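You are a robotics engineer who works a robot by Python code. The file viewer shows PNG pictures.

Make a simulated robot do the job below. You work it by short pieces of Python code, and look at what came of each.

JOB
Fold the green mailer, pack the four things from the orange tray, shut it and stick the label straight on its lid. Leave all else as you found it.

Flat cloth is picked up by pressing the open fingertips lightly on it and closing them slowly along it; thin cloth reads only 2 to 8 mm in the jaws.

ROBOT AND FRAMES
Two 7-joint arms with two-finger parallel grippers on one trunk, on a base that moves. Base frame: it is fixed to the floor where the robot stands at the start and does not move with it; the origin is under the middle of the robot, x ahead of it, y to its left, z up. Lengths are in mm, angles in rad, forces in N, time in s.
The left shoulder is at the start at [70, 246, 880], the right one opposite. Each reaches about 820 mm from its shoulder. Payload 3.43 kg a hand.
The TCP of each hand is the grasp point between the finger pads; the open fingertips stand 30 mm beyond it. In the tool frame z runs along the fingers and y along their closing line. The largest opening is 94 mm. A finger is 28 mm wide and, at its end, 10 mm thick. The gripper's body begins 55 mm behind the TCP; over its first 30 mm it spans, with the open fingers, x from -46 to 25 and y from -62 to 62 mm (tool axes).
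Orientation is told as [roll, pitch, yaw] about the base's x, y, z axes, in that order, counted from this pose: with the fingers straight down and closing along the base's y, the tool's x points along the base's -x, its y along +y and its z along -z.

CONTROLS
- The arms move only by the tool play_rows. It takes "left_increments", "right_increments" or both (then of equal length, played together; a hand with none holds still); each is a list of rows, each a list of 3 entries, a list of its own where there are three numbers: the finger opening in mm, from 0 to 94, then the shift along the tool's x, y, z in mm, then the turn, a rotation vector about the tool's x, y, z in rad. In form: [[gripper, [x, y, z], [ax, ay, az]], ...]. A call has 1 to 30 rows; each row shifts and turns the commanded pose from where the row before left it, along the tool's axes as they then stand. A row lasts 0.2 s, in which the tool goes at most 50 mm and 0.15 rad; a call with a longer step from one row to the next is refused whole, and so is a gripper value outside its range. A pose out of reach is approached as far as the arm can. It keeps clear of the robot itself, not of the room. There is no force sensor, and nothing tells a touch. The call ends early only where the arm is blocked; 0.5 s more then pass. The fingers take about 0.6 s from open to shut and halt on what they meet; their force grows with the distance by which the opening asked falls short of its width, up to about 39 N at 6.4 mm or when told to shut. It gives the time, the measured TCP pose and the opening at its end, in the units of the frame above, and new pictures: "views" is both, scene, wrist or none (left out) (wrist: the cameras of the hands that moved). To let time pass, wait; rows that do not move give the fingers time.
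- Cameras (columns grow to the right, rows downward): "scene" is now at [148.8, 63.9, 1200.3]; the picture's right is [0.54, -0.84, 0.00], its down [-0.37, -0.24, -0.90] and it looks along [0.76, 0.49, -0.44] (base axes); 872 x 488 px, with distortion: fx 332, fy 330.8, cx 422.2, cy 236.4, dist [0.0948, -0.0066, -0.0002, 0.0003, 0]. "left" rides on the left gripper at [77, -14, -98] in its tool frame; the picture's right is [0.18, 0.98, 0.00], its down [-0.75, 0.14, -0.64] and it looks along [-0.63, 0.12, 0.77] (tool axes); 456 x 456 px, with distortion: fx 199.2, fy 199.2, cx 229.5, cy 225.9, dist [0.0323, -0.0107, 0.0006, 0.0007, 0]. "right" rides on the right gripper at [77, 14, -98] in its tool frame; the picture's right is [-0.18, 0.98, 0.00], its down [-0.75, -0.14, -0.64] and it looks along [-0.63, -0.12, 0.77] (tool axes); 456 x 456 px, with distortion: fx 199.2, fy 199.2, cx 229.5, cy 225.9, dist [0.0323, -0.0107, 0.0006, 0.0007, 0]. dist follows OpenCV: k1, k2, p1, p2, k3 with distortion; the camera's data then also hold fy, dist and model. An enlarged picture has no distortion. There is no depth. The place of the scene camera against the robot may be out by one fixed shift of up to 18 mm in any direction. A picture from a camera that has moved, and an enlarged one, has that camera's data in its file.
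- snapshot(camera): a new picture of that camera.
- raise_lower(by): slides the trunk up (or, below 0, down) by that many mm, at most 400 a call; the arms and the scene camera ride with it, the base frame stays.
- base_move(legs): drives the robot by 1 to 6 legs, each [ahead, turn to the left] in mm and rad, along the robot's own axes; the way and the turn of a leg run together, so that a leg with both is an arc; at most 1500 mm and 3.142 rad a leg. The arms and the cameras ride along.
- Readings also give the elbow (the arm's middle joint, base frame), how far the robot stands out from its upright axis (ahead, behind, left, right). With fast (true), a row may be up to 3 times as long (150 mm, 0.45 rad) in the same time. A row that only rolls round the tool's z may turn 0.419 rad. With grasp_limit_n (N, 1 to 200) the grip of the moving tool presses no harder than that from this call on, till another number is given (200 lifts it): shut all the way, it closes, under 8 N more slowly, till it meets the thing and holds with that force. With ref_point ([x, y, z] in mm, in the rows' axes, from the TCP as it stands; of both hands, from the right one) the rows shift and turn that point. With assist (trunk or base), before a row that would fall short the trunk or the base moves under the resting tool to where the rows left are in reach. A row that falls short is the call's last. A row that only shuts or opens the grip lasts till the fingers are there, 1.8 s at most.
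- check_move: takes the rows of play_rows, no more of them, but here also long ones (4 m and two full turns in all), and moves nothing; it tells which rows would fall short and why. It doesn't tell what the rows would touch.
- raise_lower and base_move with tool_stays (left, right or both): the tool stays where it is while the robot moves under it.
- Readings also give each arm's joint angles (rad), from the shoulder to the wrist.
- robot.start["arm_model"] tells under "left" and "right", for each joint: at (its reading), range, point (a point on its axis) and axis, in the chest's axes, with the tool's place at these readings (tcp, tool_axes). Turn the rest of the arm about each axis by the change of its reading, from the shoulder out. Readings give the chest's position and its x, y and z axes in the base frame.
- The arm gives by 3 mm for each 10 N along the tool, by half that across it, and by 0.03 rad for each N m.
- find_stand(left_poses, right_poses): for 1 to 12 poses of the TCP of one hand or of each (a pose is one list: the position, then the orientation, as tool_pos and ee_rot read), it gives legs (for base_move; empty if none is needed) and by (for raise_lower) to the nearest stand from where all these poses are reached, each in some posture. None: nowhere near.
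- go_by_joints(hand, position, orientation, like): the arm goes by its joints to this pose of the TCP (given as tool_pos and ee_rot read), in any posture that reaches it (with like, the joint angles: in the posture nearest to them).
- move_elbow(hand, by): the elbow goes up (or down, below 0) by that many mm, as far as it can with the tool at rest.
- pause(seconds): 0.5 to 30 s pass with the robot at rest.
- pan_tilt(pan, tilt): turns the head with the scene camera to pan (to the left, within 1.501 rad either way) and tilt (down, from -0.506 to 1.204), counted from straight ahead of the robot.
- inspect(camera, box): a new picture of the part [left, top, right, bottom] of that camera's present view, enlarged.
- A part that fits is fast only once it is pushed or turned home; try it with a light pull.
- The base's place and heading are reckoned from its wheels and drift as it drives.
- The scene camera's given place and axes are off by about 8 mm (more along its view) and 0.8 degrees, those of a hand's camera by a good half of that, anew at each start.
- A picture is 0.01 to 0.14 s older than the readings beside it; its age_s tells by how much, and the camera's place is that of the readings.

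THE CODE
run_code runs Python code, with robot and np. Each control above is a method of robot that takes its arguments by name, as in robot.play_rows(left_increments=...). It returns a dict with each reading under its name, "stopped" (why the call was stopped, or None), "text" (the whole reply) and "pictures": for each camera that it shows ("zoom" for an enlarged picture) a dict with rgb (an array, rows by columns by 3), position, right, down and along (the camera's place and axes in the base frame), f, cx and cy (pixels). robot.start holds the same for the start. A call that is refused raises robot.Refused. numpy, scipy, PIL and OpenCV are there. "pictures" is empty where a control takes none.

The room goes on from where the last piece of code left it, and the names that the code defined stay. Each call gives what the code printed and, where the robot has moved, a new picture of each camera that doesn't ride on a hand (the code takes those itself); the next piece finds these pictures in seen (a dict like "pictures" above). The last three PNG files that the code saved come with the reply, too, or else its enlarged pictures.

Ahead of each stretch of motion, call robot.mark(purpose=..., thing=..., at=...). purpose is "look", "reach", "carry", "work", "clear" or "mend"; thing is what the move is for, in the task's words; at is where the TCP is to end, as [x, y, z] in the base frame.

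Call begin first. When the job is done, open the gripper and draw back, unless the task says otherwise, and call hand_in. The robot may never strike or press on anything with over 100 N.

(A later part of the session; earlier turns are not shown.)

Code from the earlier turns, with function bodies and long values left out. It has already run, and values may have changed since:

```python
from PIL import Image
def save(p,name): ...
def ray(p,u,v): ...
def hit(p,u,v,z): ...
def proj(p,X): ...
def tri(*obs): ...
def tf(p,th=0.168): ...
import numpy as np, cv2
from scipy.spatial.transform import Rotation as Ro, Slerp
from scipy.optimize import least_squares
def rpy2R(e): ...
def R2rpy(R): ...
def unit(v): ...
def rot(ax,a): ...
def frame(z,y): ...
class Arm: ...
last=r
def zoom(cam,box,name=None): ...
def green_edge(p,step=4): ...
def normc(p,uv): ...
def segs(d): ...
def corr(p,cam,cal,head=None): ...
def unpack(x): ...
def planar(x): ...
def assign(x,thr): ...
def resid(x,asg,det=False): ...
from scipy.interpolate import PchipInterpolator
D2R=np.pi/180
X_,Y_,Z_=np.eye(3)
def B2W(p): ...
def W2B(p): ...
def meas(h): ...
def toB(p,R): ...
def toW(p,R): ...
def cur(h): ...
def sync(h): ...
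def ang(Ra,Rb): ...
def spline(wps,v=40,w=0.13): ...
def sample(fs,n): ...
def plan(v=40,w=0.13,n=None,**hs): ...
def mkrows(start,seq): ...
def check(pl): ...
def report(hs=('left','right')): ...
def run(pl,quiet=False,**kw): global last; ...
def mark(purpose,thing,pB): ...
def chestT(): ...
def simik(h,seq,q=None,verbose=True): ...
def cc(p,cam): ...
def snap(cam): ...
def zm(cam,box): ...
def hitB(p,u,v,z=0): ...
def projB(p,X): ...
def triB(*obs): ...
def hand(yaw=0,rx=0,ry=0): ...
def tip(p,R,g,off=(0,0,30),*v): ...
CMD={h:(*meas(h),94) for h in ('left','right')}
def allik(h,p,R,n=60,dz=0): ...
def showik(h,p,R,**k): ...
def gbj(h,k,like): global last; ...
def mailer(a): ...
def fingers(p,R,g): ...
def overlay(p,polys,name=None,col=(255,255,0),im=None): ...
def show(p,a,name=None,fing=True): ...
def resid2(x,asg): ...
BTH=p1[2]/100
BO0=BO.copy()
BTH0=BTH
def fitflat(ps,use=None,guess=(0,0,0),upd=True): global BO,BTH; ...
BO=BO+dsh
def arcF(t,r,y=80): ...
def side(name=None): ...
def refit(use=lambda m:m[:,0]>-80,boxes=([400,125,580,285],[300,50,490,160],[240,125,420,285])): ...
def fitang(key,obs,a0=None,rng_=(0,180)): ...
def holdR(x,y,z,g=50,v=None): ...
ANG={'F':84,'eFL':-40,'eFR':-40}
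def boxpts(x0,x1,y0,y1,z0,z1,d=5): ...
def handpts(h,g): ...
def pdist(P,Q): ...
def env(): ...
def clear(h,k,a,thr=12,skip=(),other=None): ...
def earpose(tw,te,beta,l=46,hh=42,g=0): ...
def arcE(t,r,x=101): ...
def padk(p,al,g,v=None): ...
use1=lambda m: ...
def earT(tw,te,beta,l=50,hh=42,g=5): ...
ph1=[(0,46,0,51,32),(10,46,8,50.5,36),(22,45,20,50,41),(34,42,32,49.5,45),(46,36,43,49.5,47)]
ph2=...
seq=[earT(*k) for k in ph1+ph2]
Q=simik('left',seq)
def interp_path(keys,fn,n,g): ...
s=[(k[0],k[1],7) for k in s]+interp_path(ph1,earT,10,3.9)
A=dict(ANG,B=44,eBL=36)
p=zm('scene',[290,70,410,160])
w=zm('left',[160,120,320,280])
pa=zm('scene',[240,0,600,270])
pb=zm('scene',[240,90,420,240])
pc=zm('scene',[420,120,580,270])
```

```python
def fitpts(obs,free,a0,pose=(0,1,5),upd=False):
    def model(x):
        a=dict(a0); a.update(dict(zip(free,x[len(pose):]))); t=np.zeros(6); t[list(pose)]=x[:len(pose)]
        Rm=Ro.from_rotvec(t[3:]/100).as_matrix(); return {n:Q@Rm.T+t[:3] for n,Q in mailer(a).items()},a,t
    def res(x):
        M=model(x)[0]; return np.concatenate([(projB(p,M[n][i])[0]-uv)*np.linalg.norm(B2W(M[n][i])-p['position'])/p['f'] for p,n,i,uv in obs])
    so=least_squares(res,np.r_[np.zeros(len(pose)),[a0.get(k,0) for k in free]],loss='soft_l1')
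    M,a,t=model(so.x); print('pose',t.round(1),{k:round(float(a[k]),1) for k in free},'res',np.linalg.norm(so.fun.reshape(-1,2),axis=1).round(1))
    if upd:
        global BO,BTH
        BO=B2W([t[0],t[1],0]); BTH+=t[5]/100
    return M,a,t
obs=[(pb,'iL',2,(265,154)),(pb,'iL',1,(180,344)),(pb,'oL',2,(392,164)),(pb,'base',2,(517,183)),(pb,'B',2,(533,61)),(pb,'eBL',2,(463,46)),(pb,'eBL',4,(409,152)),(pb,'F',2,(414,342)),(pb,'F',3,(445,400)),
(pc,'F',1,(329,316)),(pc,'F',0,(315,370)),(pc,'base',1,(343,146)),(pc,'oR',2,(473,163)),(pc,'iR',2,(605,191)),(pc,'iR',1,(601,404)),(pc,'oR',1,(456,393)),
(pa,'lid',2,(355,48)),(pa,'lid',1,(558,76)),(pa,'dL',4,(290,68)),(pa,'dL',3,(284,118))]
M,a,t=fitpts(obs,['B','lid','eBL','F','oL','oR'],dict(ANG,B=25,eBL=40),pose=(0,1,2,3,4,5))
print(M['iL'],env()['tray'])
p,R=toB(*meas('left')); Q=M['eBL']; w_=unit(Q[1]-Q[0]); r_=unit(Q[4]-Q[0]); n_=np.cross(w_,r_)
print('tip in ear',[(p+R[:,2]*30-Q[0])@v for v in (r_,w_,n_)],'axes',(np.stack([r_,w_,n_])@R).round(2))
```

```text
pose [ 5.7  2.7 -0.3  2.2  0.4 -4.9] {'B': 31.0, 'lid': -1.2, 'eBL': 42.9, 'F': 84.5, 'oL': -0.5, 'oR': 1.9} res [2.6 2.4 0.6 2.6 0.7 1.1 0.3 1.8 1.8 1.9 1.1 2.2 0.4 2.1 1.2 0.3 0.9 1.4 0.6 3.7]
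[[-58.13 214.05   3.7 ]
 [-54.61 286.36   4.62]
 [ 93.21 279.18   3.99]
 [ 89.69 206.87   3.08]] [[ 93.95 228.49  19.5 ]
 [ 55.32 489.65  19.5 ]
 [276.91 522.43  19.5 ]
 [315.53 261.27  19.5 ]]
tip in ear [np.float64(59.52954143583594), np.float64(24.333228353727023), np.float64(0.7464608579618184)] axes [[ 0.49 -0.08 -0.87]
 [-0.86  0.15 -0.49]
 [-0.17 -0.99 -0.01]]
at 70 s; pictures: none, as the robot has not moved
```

```python
BO=B2W([5.7,2.7,0]); BTH+=-0.049
k1=earT(12,44,24,59,26,14); k2=earT(8,44,24,82,36,30)
mark('mend','back left ear of the green mailer',k2[0])
pl=plan(left=[k1,k2],v=12,w=0.09); check(pl); print([clear('left',k,dict(ANG,B=10,eBL=24),skip=('f/eBL',)) for k in pl['left']]); run(pl)
pa=zm('scene',[240,20,600,270]); show(pa,dict(ANG,B=8,eBL=24),'a.png')
print('blank in first frame',(BO-BO0)@rot(Z_,BTH0),(BTH-BTH0)/D2R)
```

```text
left 8 left hand would fall short: row 7, 8 (row 7: the arm is stretched; short by 12.0 mm and 0.035 rad; no clear posture reaches the last pose from here; it does with the base 100.0 mm ahead and 0.0 to the left; it does with the tool turned by [0.297, -0.384, 0.209] rad about the base axes; with assist the robot looks for a place from which the rows are in reach)
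[[], [], [], [], [], [], [], []]
t 71.9
left B [104.5 184.8  66.7] dev [-11.6 -13.4 -13.8] rdev [-0.003, -0.07, -0.007] gap 24.1 q [1.389, 0.225, 1.525, 0.23, -0.033, -2.285, 0.403]
right B [ 38.5 -44.4  33.1] dev [1.8 0.4 6.4] rdev [0.006, -0.0, -0.004] gap 49.8 q [1.372, 0.531, 1.52, 1.639, -1.244, -1.302, -0.061]
blank in first frame [25.67 45.55  0.5 ] -11.221245481348571
at 72 s; pictures: scene, a.png
```

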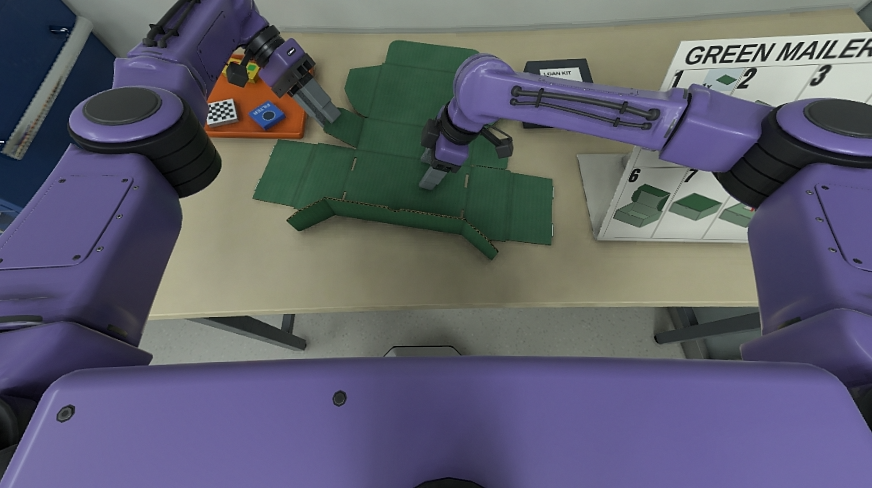

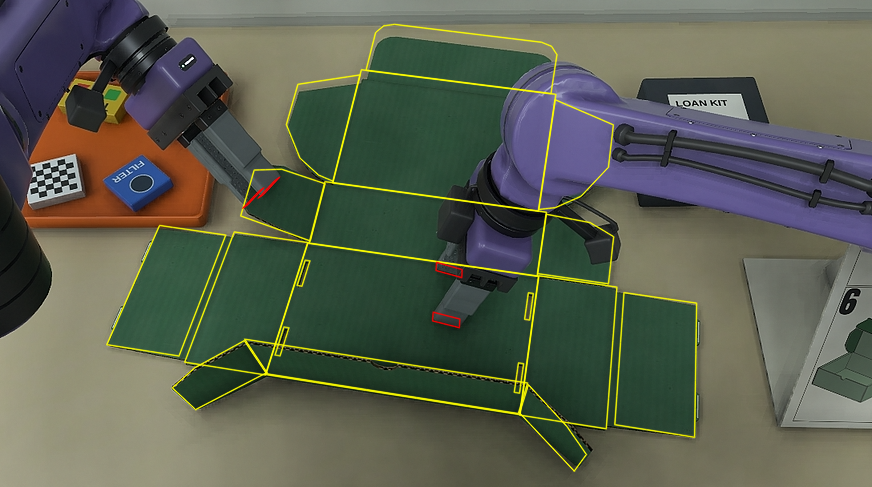

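```python
print(last['text'][:600])
sync('left'); CMD['left']=(*CMD['left'][:2],24)
def ok(pl):
    good=True
    for h,seq in pl.items():
        s=seq if len(seq)<=30 else [seq[int(round(i))] for i in np.linspace(0,len(seq)-1,30)]
        t=robot.check_move(**{h+'_increments':mkrows(CMD[h],s)})['text']
        if 'every row' not in t: print(h,len(seq),t); good=False
    return good
def go(pl,**kw):
    if not ok(pl): raise RuntimeError('not run')
    if not run(pl,**kw): raise RuntimeError('stopped')
w=zm('left',[140,100,340,300]); Image.fromarray(np.hstack([w['rgb'],show(w,dict(ANG,B=7,eBL=36))])).save('c.png')
```

```text
t: 71.9
left_tool_pos: [862.5, 659.4, 929.8]
left_ee_rot: [-0.787, 0.086, -0.342]
left_finger_gap: 24.1
left_joint angles: [1.389, 0.225, 1.525, 0.23, -0.033, -2.285, 0.403]
left_elbow: [596.6, 707.0, 1126.0]
left hand out of reach, approached as far as the arm can: row 7 (row 7: the arm is stretched; short by 10.0 mm and 0.017 rad)
right_tool_pos: [788.1, 432.8, 896.2]
right_ee_rot: [-0.001, -0.355, 1.653]
right_finger_gap: 49.8
right_joint angles: [1.372, 0.531, 1.52, 1.639, -1.244, -1.302, -0.061]
right_elbow: [669.3, 60.7, 1120.9]
left joints allow a turn about the tool's z of: [3.491, -2.
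at 72 s; pictures: c.png
```

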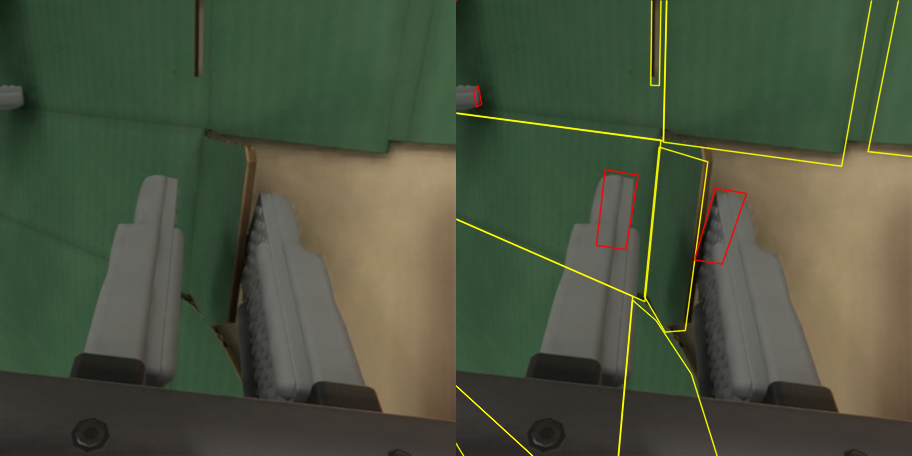

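```python
BO=B2W([-2.5,0,0])
RH2=hand(0,ry=-20)
def hold2(x,y,z,g=94,v=None): return tip([x,y,z],RH2,g,(0,0,30),*([v] if v else []))
c=cur('left'); kl=(c[0]+[-35,30,30],rot(Y_,-0.2)@c[1],30)
cr=cur('right')
wr=[(cr[0]+[0,0,22],cr[1],50,14),tip([5,5,38],hand(45,rx=10,ry=-8),80),hold2(-14,42,22),hold2(-14,42,-0.5,94,9)]
pl=plan(left=[kl],right=wr,v=30,w=0.14)
A=dict(ANG,B=7,eBL=24)
for kl_,kr in list(zip(pl['left'],pl['right']))[::2]: print(clear('right',kr,A,thr=8,other=kl_))
print(ok(pl))
```

```text
[]
[]
[]
[]
[]
[]
[]
[]
['f+/table -2', 'f+/base 0', 'f-/table -2', 'f-/base 0']
True
at 72 s; pictures: scene
```

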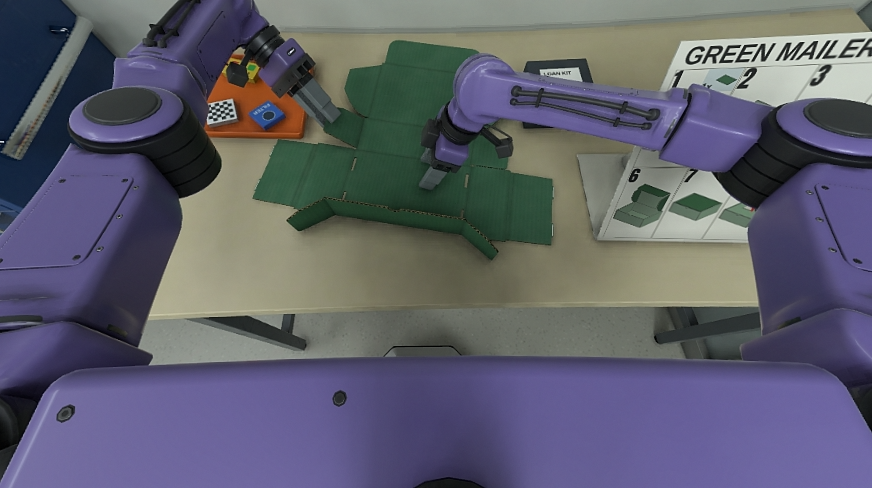

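```python
wr=[(cr[0]+[0,0,22],cr[1],50,14),tip([12,5,38],hand(45,rx=10,ry=-8),80),hold2(-2,42,22),hold2(-2,42,-0.5,94,9)]
mark('mend','floor of the green mailer',wr[-1][0])
go(plan(left=[kl],right=wr,v=30,w=0.14))
refit(use=use1,boxes=([420,135,580,250],[320,30,500,150],[240,135,400,225])) if False else None
pa=zm('scene',[240,20,600,270]); show(pa,A,'a.png');
```

```text
t 76.9
left B [ 72.6 213.7  97.2] dev [ 0.6 -1.1  0.5] rdev [0.005, -0.002, 0.001] gap 30.2 q [1.47, 0.75, 1.508, 1.056, -0.274, -1.812, 0.265]
right B [-13.6  44.1  32.2] dev [-1.3  2.1  4.5] rdev [-0.0, -0.008, -0.0] gap 93.8 q [1.696, -0.016, 1.164, 1.567, -1.379, -1.471, 2.269]
at 77 s; pictures: scene, a.png
```

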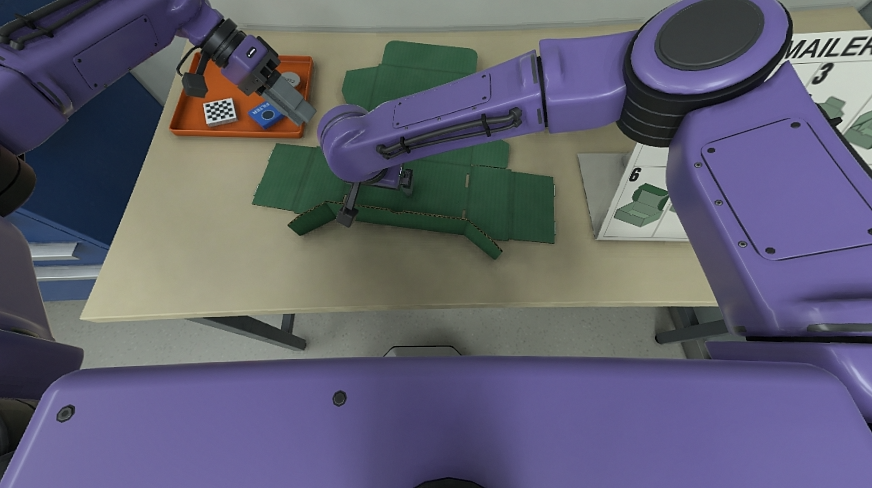

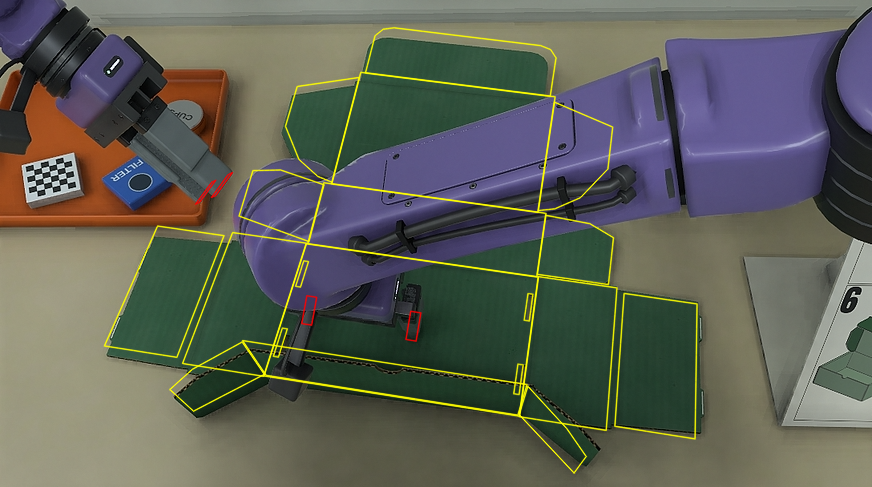

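```python
useW=lambda m:(np.abs(m[:,0])<80)
def refitW(guess=(0,0,0),boxes=([460,140,580,270],[225,130,345,260])): 
    ps=[zm('scene',b) for b in boxes]; fitflat([p for p in ps if len(green_edge(p,3))],use=useW,guess=guess)
    print('in first frame',((BO-BO0)@rot(Z_,BTH0))[:2],(BTH-BTH0)/D2R)
refitW((-3,0,2.5))
def dragpose(h,tgt,yaw,gain=1.0):
    p,R,g=cur(h); O=BO0+rot(Z_,BTH0)@np.array([*tgt,0.]); th=BTH0+yaw*D2R
    p2=W2B(np.r_[O[:2],BO[2]]+rot(Z_,th)@p); 
    return (p+(p2-p)*gain,rot(Z_,(th-BTH)*gain)@R,g)
k=dragpose('right',(-35,55),0,1.1); k=(k[0]+[0,0,1],k[1],94); print(k[0]-cur('right')[0])
mark('carry','green mailer',k[0])
go(plan(right=[k],v=14))
```

```text
fit [-4.13 -3.74  2.93] 141 0.65
in first frame [18.43 43.17] -9.54501400838048
[-68.4    1.15   1.  ]
t 78.5
left B [ 83.5 215.2  97. ] dev [ 1.  -1.1  0.3] rdev [0.002, -0.002, 0.001] gap 30.2 q [1.449, 0.749, 1.541, 1.052, -0.291, -1.822, 0.276]
right B [-72.   47.7  32.9] dev [3.2 0.6 4.2] rdev [0.002, -0.01, -0.005] gap 93.9 q [1.709, -0.009, 1.176, 1.777, -1.454, -1.477, 2.309]
at 78 s; pictures: scene, 192_zoom.png, 193_zoom.png
```

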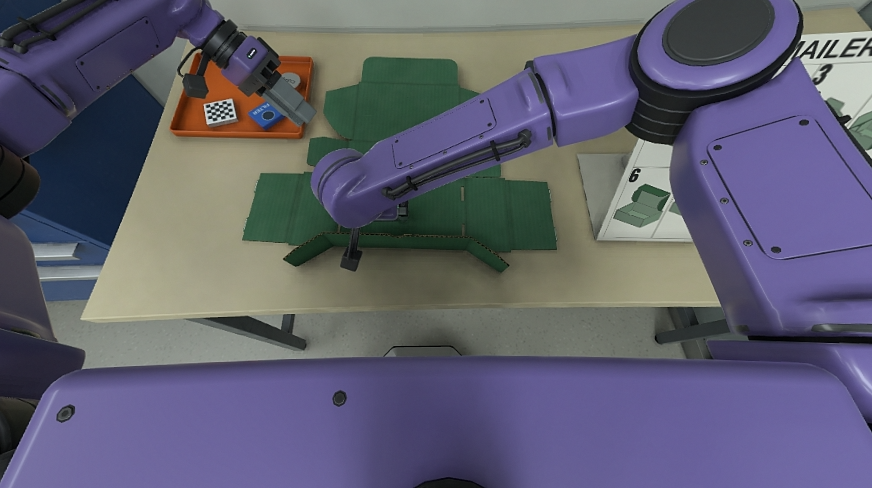

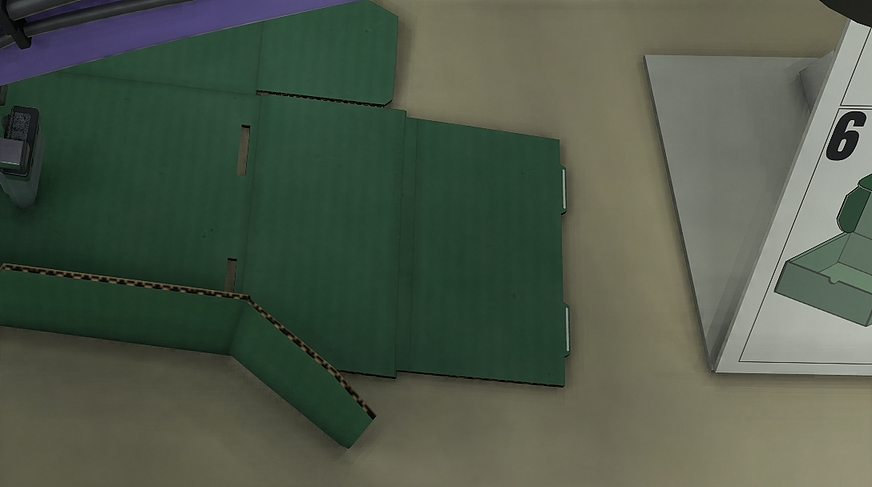

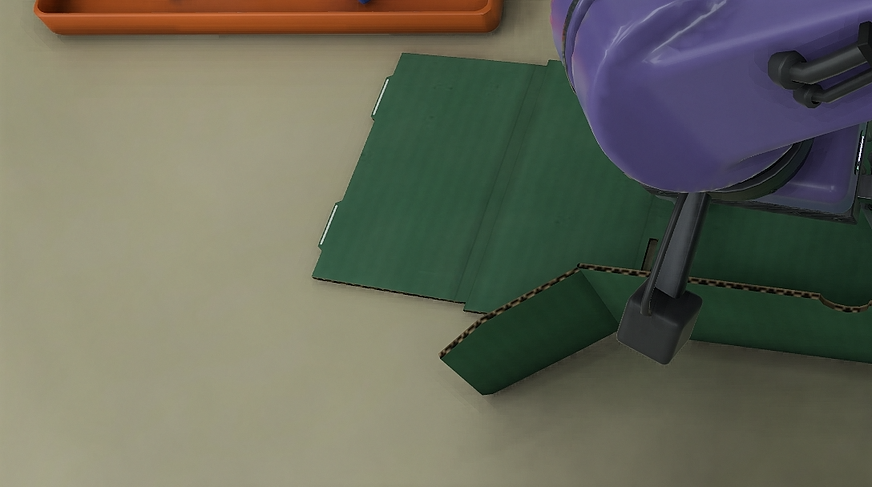

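```python
BO=B2W([-45,-3,0]); BTH+=7.5*D2R
refitW(boxes=([460,160,580,280],[225,150,345,270])); refitW(boxes=([460,160,580,280],[225,150,345,270])); report()
pa=zm('scene',[235,40,595,280]); show(pa,A,'a.png');
w=snap('left'); Image.fromarray(show(w,A)).resize((912,912),Image.LANCZOS).save('b.png')
```

```text
fit [ 3.19  3.93 -2.05] 157 0.65
in first frame [-23.11  51.48] -3.220272883151015
fit [-0.   -0.01  0.  ] 155 0.64
in first frame [-23.12  51.48] -3.220234702188336
left B [148.6 198.7  97. ] dev [ 0.9 -1.2  0.3] rdev [0.002, -0.002, 0.001] gap 30.2 q [1.449, 0.749, 1.541, 1.052, -0.291, -1.822, 0.276]
right B [-24.3  49.4  32.9] dev [3.3 0.3 4.2] rdev [0.0, -0.01, -0.005] gap 93.9 q [1.709, -0.009, 1.176, 1.777, -1.454, -1.477, 2.309]
at 78 s; pictures: a.png, b.png
```

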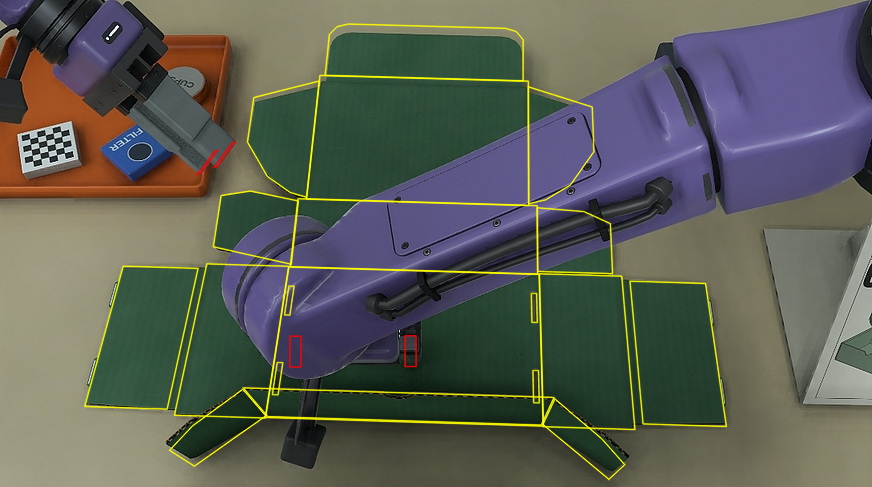

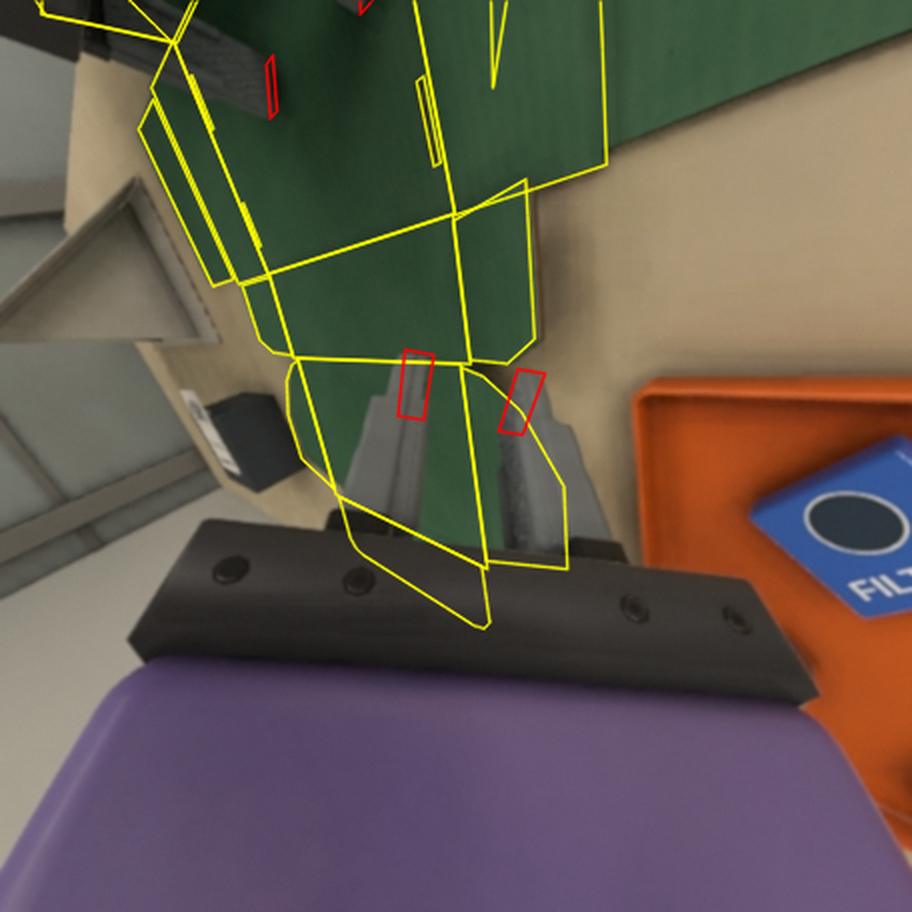

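```python
G=(33,48.5,45)
Rg=earT(6,48,*G)[1]
def lowpad(r,phi,hh,g,v=None):
    p=earpose(6,phi,0,r,hh)[0]; return tip(p,Rg,g,(0,g/2,30),*([v] if v else []))
wp=[lowpad(84,24,70,36),lowpad(77,11,60,36),lowpad(62,15,51,36),lowpad(54,28,47,28),(*earT(6,48,*G)[:2],12)]
pl=plan(left=wp,v=14,w=0.12); print(ok(pl),len(pl['left']))
A=dict(ANG,B=6,eBL=22,lid=-2)
for k in pl['left']: print(clear('left',k,A,thr=8,other=cur('right')))
fold=[(6,48),(20,45),(35,38),(50,28),(65,16),(80,3),(95,-10),(110,-23),(125,-35),(140,-44),(152,-49),(162,-52)]
seq=[earT(*k,*G,g=0) for k in fold]; Q=simik('left',pl['left']+seq)[-len(seq):]
for k,s,q in zip(fold,seq,Q):
    a=dict(ANG,B=k[0],eBL=k[1]); print(k,q.round(2),clear('left',s,a,thr=20,skip=('f/eBL',),other=cur('right')),clear('right',cur('right'),a,thr=8,skip=('f/base',))[2:])
print(robot.check_move(left_increments=mkrows(CMD['left'],pl['left'][::2]+seq))['text'])
```

```text
True 8
[]
[]
[]
[]
['f+/tray 3']
['f+/tray 1']
['f+/eBL 0']
['f+/eBL 1']
left maxerr 0.017 maxstep 0.44 q [ 0.97  1.31  1.94  2.11 -1.32 -0.99 -1.93] elbowB [-284.  467.  266.]
(6, 48) [ 1.43  0.46  1.38  0.7   0.01 -2.18  0.66] [] []
(20, 45) [ 1.46  0.73  1.43  1.14 -0.27 -1.78  0.43] [] []
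(35, 38) [ 1.4   0.93  1.52  1.39 -0.43 -1.52  0.15] [] []
(50, 28) [ 1.29  1.04  1.62  1.5  -0.45 -1.38 -0.23] [] []
(65, 16) [ 1.17  1.08  1.71  1.5  -0.38 -1.36 -0.64] [] []
(80, 3) [ 1.1   1.05  1.78  1.44 -0.32 -1.43 -1.  ] ['cam/table 19'] []
(95, -10) [ 1.08  1.02  1.83  1.4  -0.34 -1.53 -1.28] ['cam/table 18'] []
(110, -23) [ 1.09  1.    1.87  1.44 -0.43 -1.56 -1.5 ] [] []
(125, -35) [ 1.1   1.04  1.9   1.57 -0.61 -1.51 -1.68] [] ['body/lid 0', 'body/T 5', 'wrist/lid 0', 'wrist/T 0']
(140, -44) [ 1.08  1.13  1.92  1.78 -0.85 -1.36 -1.82] [] ['f+/dL 6', 'f-/table -1', 'f-/lid 2', 'body/lid 0', 'body/T 0', 'body/dL 4', 'wrist/T 0']
(152, -49) [ 1.03  1.22  1.94  1.97 -1.09 -1.17 -1.89] [] ['f+/dL 0', 'f-/table -1', 'f-/lid 0', 'body/lid 0', 'body/dL 6', 'cam/lid 0', 'cam/T 0']
(162, -52) [ 0.97  1.31  1.94  2.11 -1.32 -0.99 -1.93] [] ['f+/dL 0', 'f-/table -1', 'f-/lid 0', 'cam/lid 8', 'cam/T 0']
every row is in reach
at 78 s; pictures: scene
```

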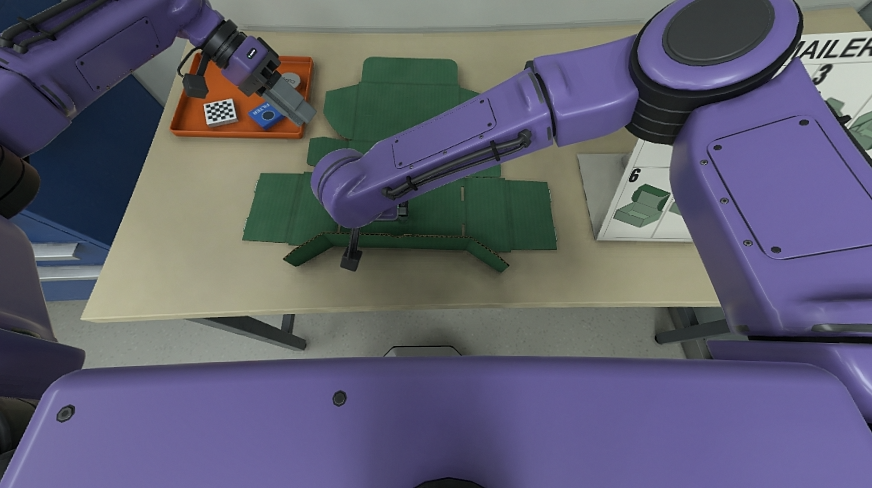

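```python
def lowpad(r,phi,hh,g,beta,te=50):
    p=earpose(6,phi,0,r,hh)[0]; return tip(p,earT(6,te,beta)[1],g,(0,g/2,30))
wp=[lowpad(84,26,52,34,18,55),lowpad(76,12,44,34,20,55),lowpad(62,16,44,34,24,53),lowpad(54,29,45,26,29,50),(*earT(6,48,*G)[:2],12)]
pl=plan(left=wp,v=13,w=0.12); print(ok(pl),len(pl['left'])); simik('left',pl['left'])
cl=[clear('left',k,A,thr=7,other=cur('right')) for k in pl['left']]; print(cl)
if not any('tray' in c or 'table' in c for q in cl for c in q):
    mark('reach','back left ear of the green mailer',wp[-1][0])
    go(pl)
    w=zm('left',[160,120,320,280]); Image.fromarray(np.hstack([w['rgb'],show(w,dict(A,eBL=44))])).save('c.png')
    p=zm('scene',[270,90,390,180]); show(p,dict(A,eBL=44),'b.png');
```

```text
True 8
left maxerr 0.001 maxstep 0.23 q [ 1.42  0.47  1.41  0.7  -0.01 -2.19  0.67] elbowB [-100.  307.  269.]
[[], [], [], [], [], ['f+/eBL 6'], ['f+/eBL 0'], ['f+/eBL 1']]
t 80.9
left B [134.4 167.1  59.8] dev [ 0.1 -1.7  0.4] rdev [0.005, 0.001, 0.005] gap 12.6 q [1.433, 0.469, 1.372, 0.712, 0.01, -2.164, 0.658]
right B [-25.2  50.   32. ] dev [2.4 0.8 3.3] rdev [0.001, -0.007, -0.001] gap 94.0 q [1.709, -0.009, 1.176, 1.777, -1.452, -1.475, 2.307]
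at 81 s; pictures: scene, c.png, b.png
```

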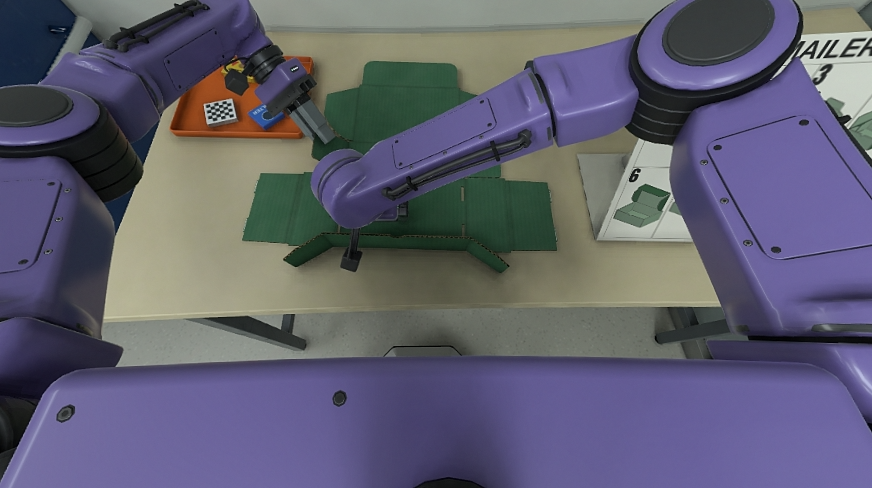

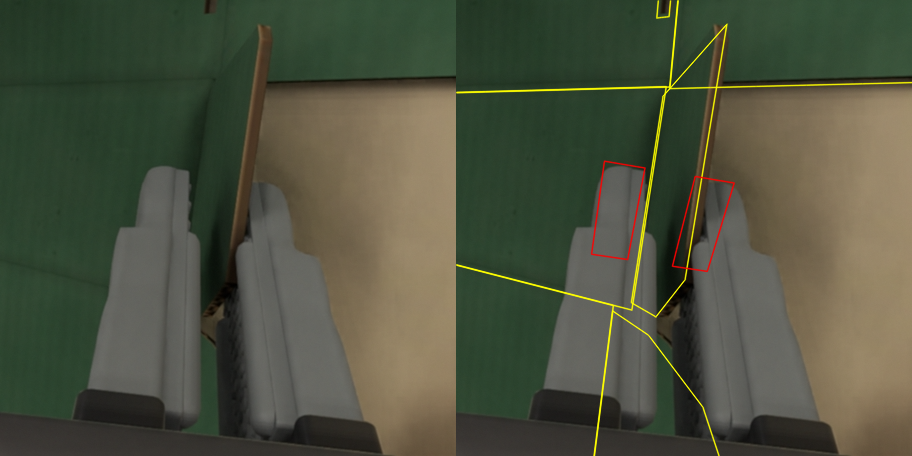

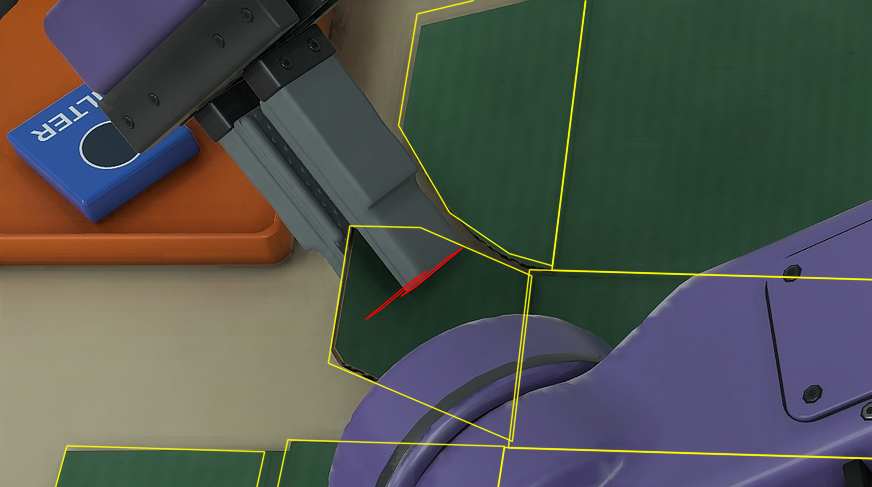

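```python
cr=cur('right'); kl=(*earT(5.5,48,*G)[:2],0); kr=(cr[0]+[1.5,0,-2.5],cr[1],94)
mark('work','back wall of the green mailer',earT(80,3,*G)[0])
go({'left':[kl]*3,'right':[kr]*3})
w0=zm('left',[160,120,320,280])
fold[0]=(5.5,48)
fE=lambda a,b:earT(a,b,*G)
go({'left':interp_path(fold[:6],fE,14,0)})
A=dict(ANG,B=80,eBL=3)
w=zm('left',[160,120,320,280]); Image.fromarray(np.hstack([w0['rgb'],show(w,A)])).save('c.png')
pa=zm('scene',[235,0,595,280]); show(pa,A,'a.png');
```

```text
t 81.6
left B [134.5 167.2  59.7] dev [-0.3 -1.6  0.8] rdev [0.01, 0.002, 0.007] gap 1.9 q [1.431, 0.459, 1.368, 0.691, 0.023, -2.176, 0.668]
right B [-25.2  50.   32. ] dev [0.9 0.8 5.8] rdev [0.0, -0.005, -0.003] gap 94.0 q [1.709, -0.009, 1.175, 1.773, -1.45, -1.473, 2.304]
t 85.2
left B [ 83.8 192.2  61.4] dev [-2.  -0.8  1.8] rdev [-0.015, 0.005, 0.007] gap 1.9 q [1.063, 1.052, 1.826, 1.445, -0.33, -1.442, -0.983]
right B [-25.3  49.8  32. ] dev [0.8 0.7 5.8] rdev [0.001, -0.004, -0.007] gap 94.0 q [1.709, -0.009, 1.175, 1.772, -1.447, -1.475, 2.307]
at 85 s; pictures: scene, c.png, a.png
```

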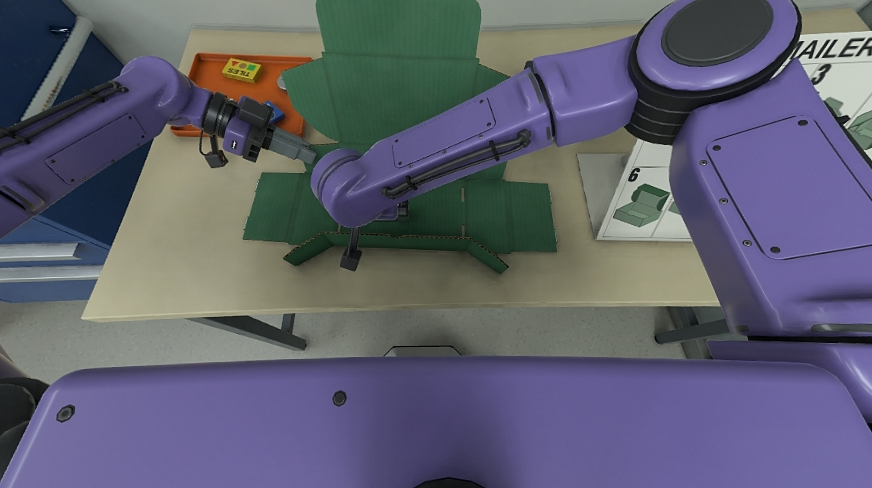

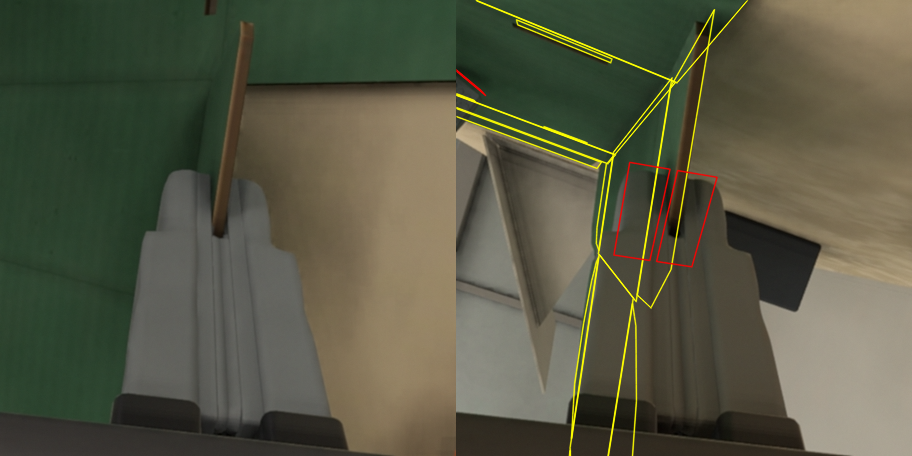

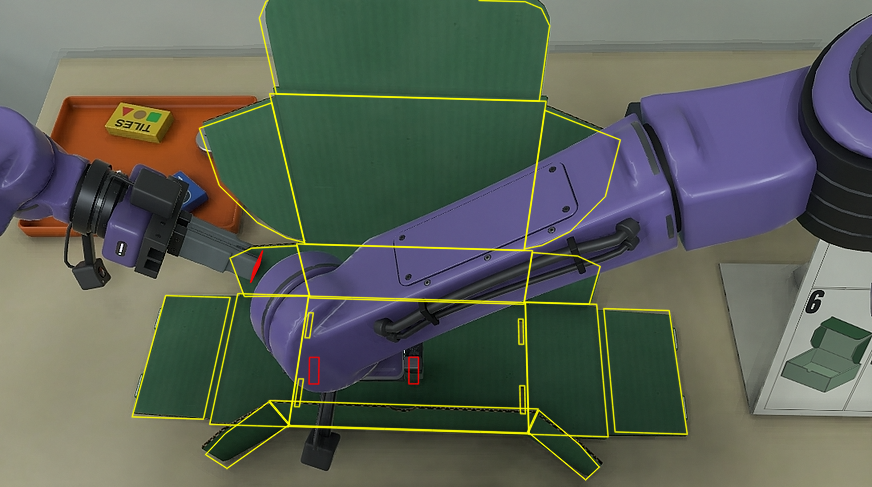

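```python
mark('work','back wall of the green mailer',earT(105,-19,*G)[0])
go({'left':interp_path([(80,3),(95,-10),(105,-19)],fE,6,0)})
A=dict(ANG,B=105,eBL=-19)
cr=cur('right')
wr=[(cr[0]+[3,0,22],cr[1],94,14),hold2(-10,-100,38),hold2(-15,-275,45)]
pl=plan(right=wr,v=45); print(ok(pl)); Q=simik('right',pl['right'])
print([clear('right',k,A,thr=8) for k in pl['right']])
for tw in (125,140,155,162): print(clear('right',wr[-1],dict(ANG,B=tw),thr=40))
pa=zm('scene',[235,0,595,280]); show(pa,A,'a.png');
```

```text
t 86.9
left B [ 84.  188.2  64.6] dev [-2.3 -0.9  0.6] rdev [-0.01, 0.017, -0.003] gap 1.9 q [1.079, 0.991, 1.868, 1.401, -0.375, -1.588, -1.421]
right B [-25.3  49.7  32. ] dev [0.8 0.6 5.8] rdev [-0.001, -0.005, -0.006] gap 94.0 q [1.709, -0.009, 1.175, 1.772, -1.449, -1.473, 2.307]
True
right maxerr 0.015 maxstep 0.17 q [ 1.95  1.28  0.94  2.46 -1.64 -1.44  1.73] elbowB [-226. -567.  338.]
[['f+/base 6', 'f-/base 6'], [], [], [], [], [], [], [], [], [], ['f-/board 8']]
['f+/dR 34', 'f-/board 8', 'body/dR 39', 'body/board 39']
['f+/dR 31', 'f-/board 8', 'body/dR 39', 'body/board 39']
['f+/dR 35', 'f-/board 8', 'body/board 39']
['f-/board 8', 'body/board 39']
at 87 s; pictures: scene, a.png
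```

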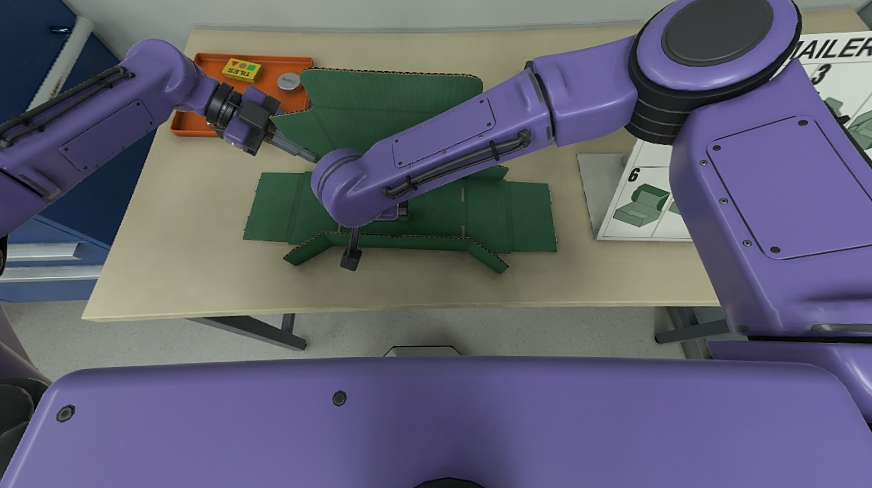

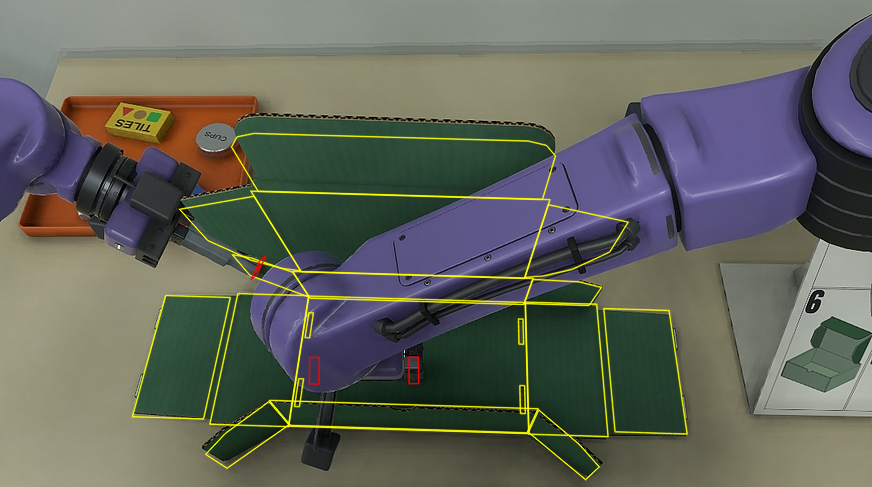

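```python
wr=[(cr[0]+[3,0,22],cr[1],94,14),hold2(-10,-100,38,70),tip([-8,-240,50],hand(0,rx=10,ry=-15),30)]
pl=plan(right=wr,v=45); simik('right',pl['right'])
print([clear('right',k,A,thr=20) for k in pl['right'][2:]])
for tw in (125,140,155,162): print(clear('right',wr[-1],dict(ANG,B=tw),thr=30))
mark('clear','floor of the green mailer',wr[-1][0])
go(pl)
mark('work','back wall of the green mailer',earT(140,-44,*G)[0])
go({'left':interp_path([(105,-19),(110,-23),(125,-35),(140,-44)],fE,7,0)})
A=dict(ANG,B=137,eBL=-44)
pa=zm('scene',[235,60,595,300]); show(pa,A,'a.png');
w=zm('left',[130,60,350,280]); Image.fromarray(np.hstack([w['rgb'],show(w,A)])).save('c.png')
```

```text
right maxerr 0.000 maxstep 0.20 q [ 1.9   1.26  1.03  2.4  -1.51 -1.28  1.61] elbowB [-220. -564.  337.]
[[], [], [], [], [], [], [], []]
['body/dR 19']
['body/dR 27']
[]
[]
t 89.4
left B [ 86.2 186.4  66.3] dev [-0.  -2.8  2.3] rdev [-0.009, 0.008, 0.0] gap 1.9 q [1.065, 0.995, 1.885, 1.414, -0.394, -1.576, -1.421]
right B [ -16.2 -243.7   78.1] dev [-0.5  1.4 -0.5] rdev [0.0, -0.0, 0.002] gap 30.1 q [1.939, 1.25, 0.99, 2.405, -1.511, -1.269, 1.621]
t 91.5
left B [ 64.9 170.2  75.5] dev [-0.  -2.3 -1.7] rdev [-0.003, 0.011, 0.004] gap 1.9 q [1.073, 1.129, 1.93, 1.791, -0.85, -1.363, -1.799]
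right B [ -15.3 -243.    78.2] dev [ 0.4  2.1 -0.4] rdev [-0.002, 0.002, -0.002] gap 30.1 q [1.944, 1.248, 0.991, 2.405, -1.501, -1.278, 1.623]
at 92 s; pictures: scene, a.png, c.png
```

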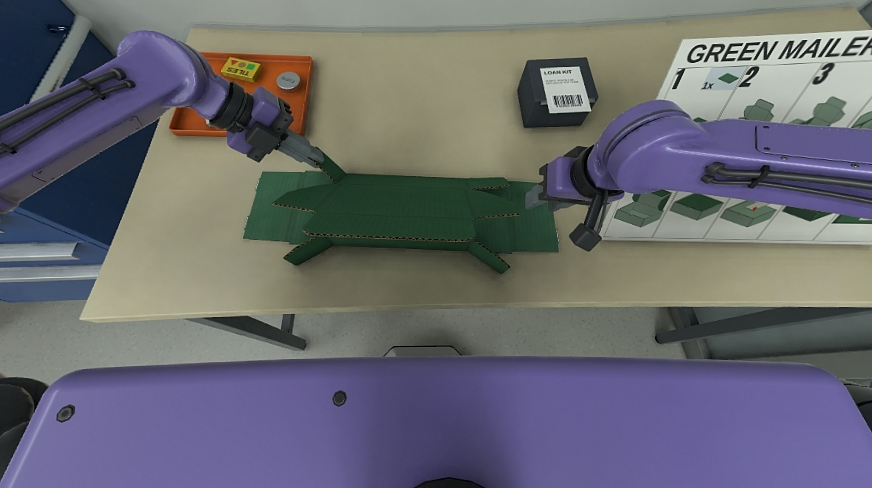

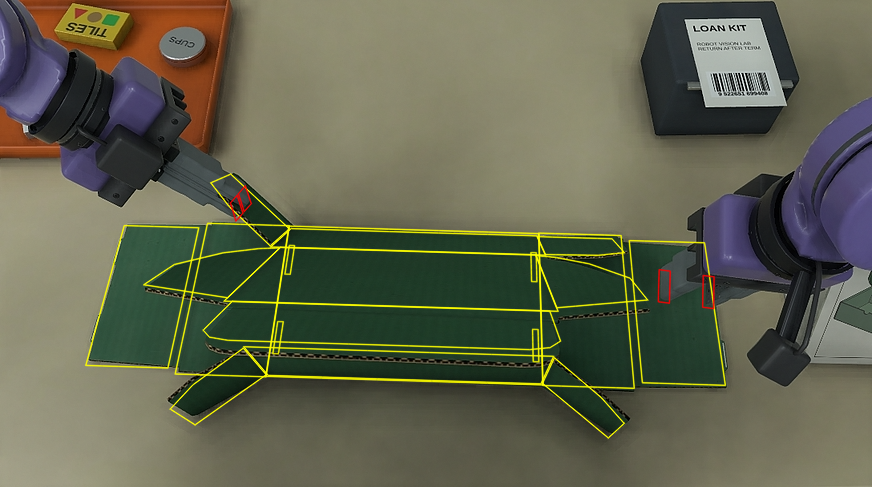

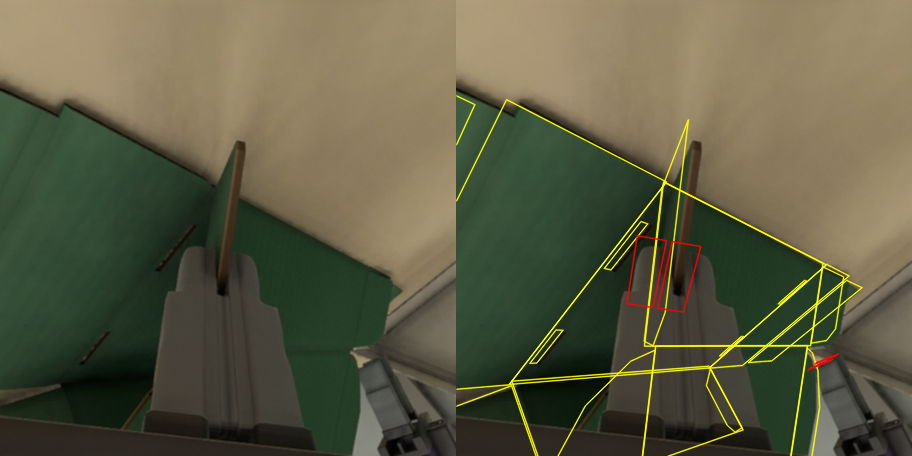

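```python
mark('work','back wall of the green mailer',earT(159,-52,*G)[0])
go({'left':interp_path([(140,-44),(152,-49),(159,-52)],fE,5,0)})
A=dict(ANG,B=156,eBL=-52)
pa=zm('scene',[235,100,595,340]); show(pa,A,'a.png');
w=zm('left',[130,60,350,280]); Image.fromarray(np.hstack([w['rgb'],show(w,A)])).save('c.png')
w=snap('right'); Image.fromarray(show(w,A)).resize((912,912),Image.LANCZOS).save('b.png')
```

```text
t 93.4
left B [ 41.8 162.   77. ] dev [-0.7 -2.8  2.3] rdev [-0.012, 0.029, 0.016] gap 2.6 q [0.995, 1.269, 1.957, 2.073, -1.232, -1.093, -1.869]
right B [ -15.7 -243.3   78. ] dev [ 0.1  1.7 -0.6] rdev [-0.001, 0.001, 0.0] gap 30.1 q [1.944, 1.248, 0.991, 2.405, -1.503, -1.276, 1.623]
at 95 s; pictures: scene, a.png, c.png, b.png
```

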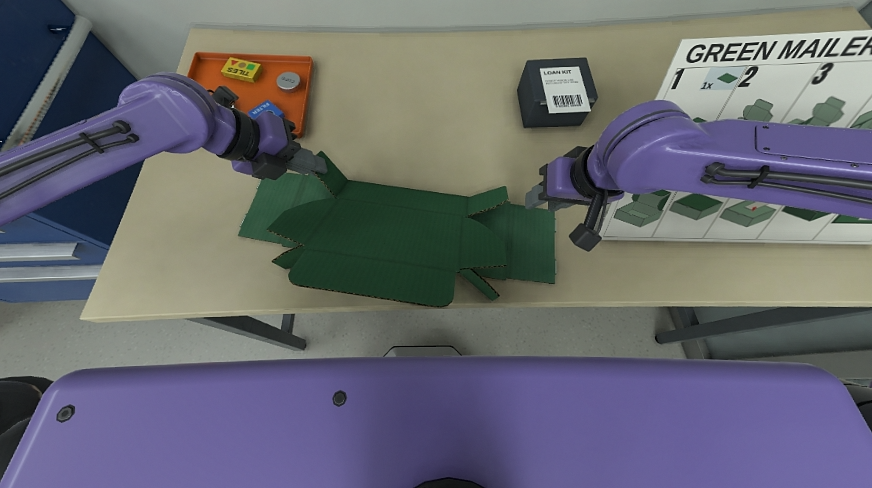

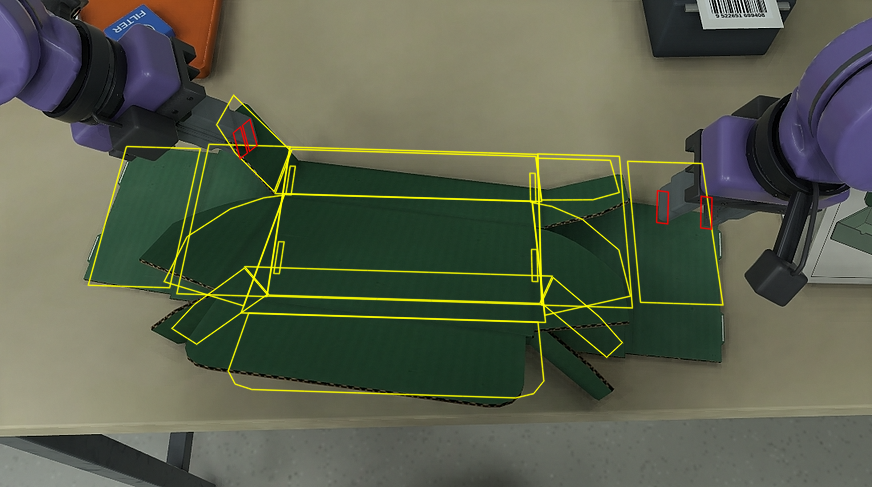

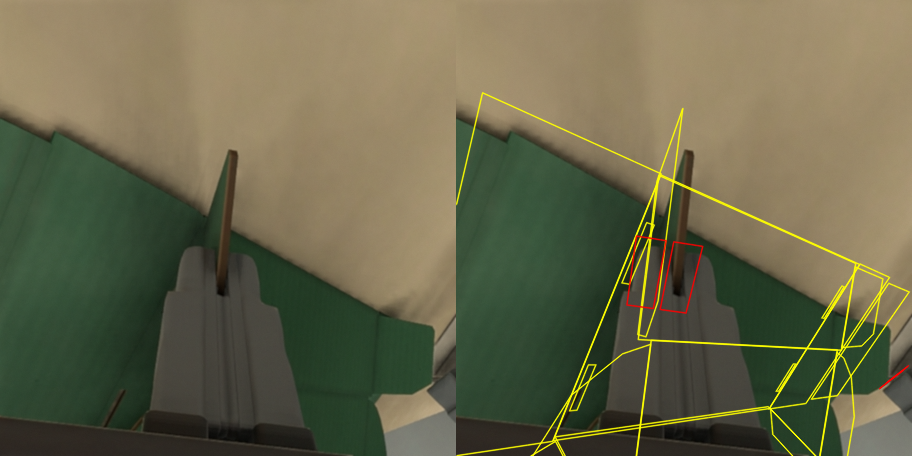

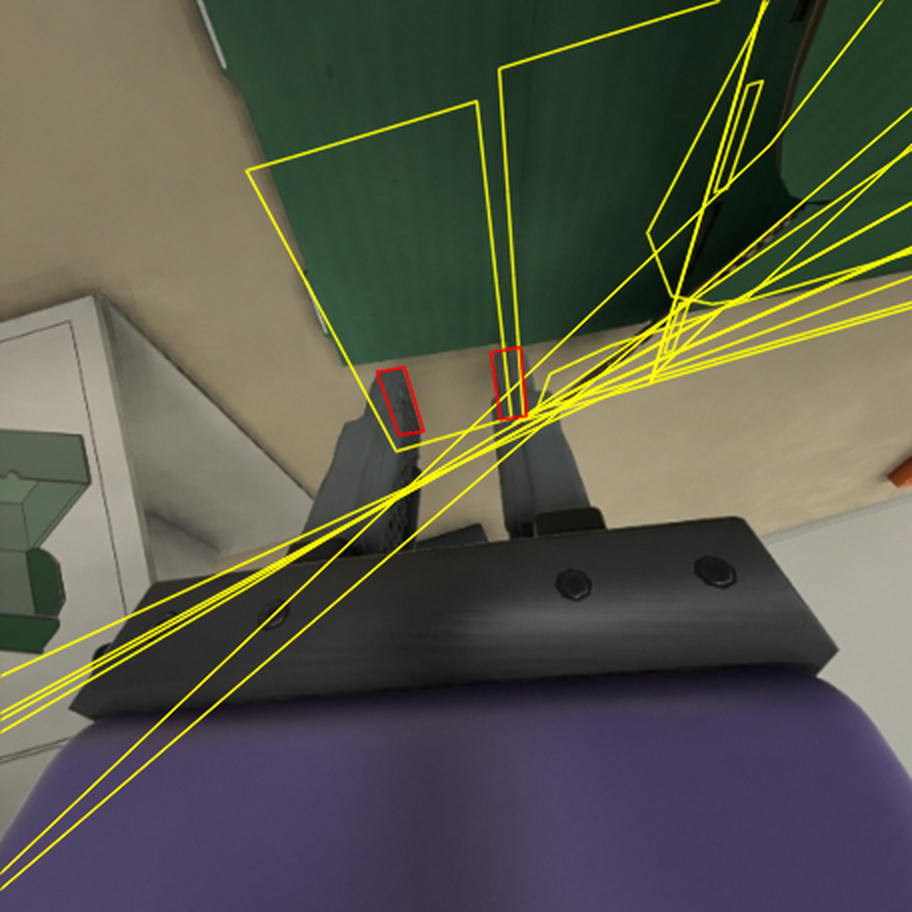

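```python
mark('work','back wall of the green mailer',earT(77,4,*G)[0])
go({'left':interp_path([(159,-52),(152,-49),(140,-44),(125,-35),(110,-23),(95,-11),(77,2)],fE,16,0)})
A=dict(ANG,B=77,eBL=2)
pa=zm('scene',[235,20,595,300]); show(pa,A,'a.png');
w=zm('left',[130,60,350,280]); Image.fromarray(np.hstack([w['rgb'],show(w,A)])).save('c.png')
```

```text
t 98.4
left B [ 87.8 191.1  60.2] dev [-2.5 -2.   1.3] rdev [0.011, -0.004, -0.016] gap 1.9 q [1.127, 1.009, 1.766, 1.384, -0.298, -1.522, -0.937]
right B [ -15.8 -243.1   78.4] dev [ 0.   1.9 -0.2] rdev [-0.001, -0.001, -0.002] gap 30.2 q [1.941, 1.246, 0.99, 2.403, -1.508, -1.272, 1.625]
at 98 s; pictures: scene, a.png, c.png
```

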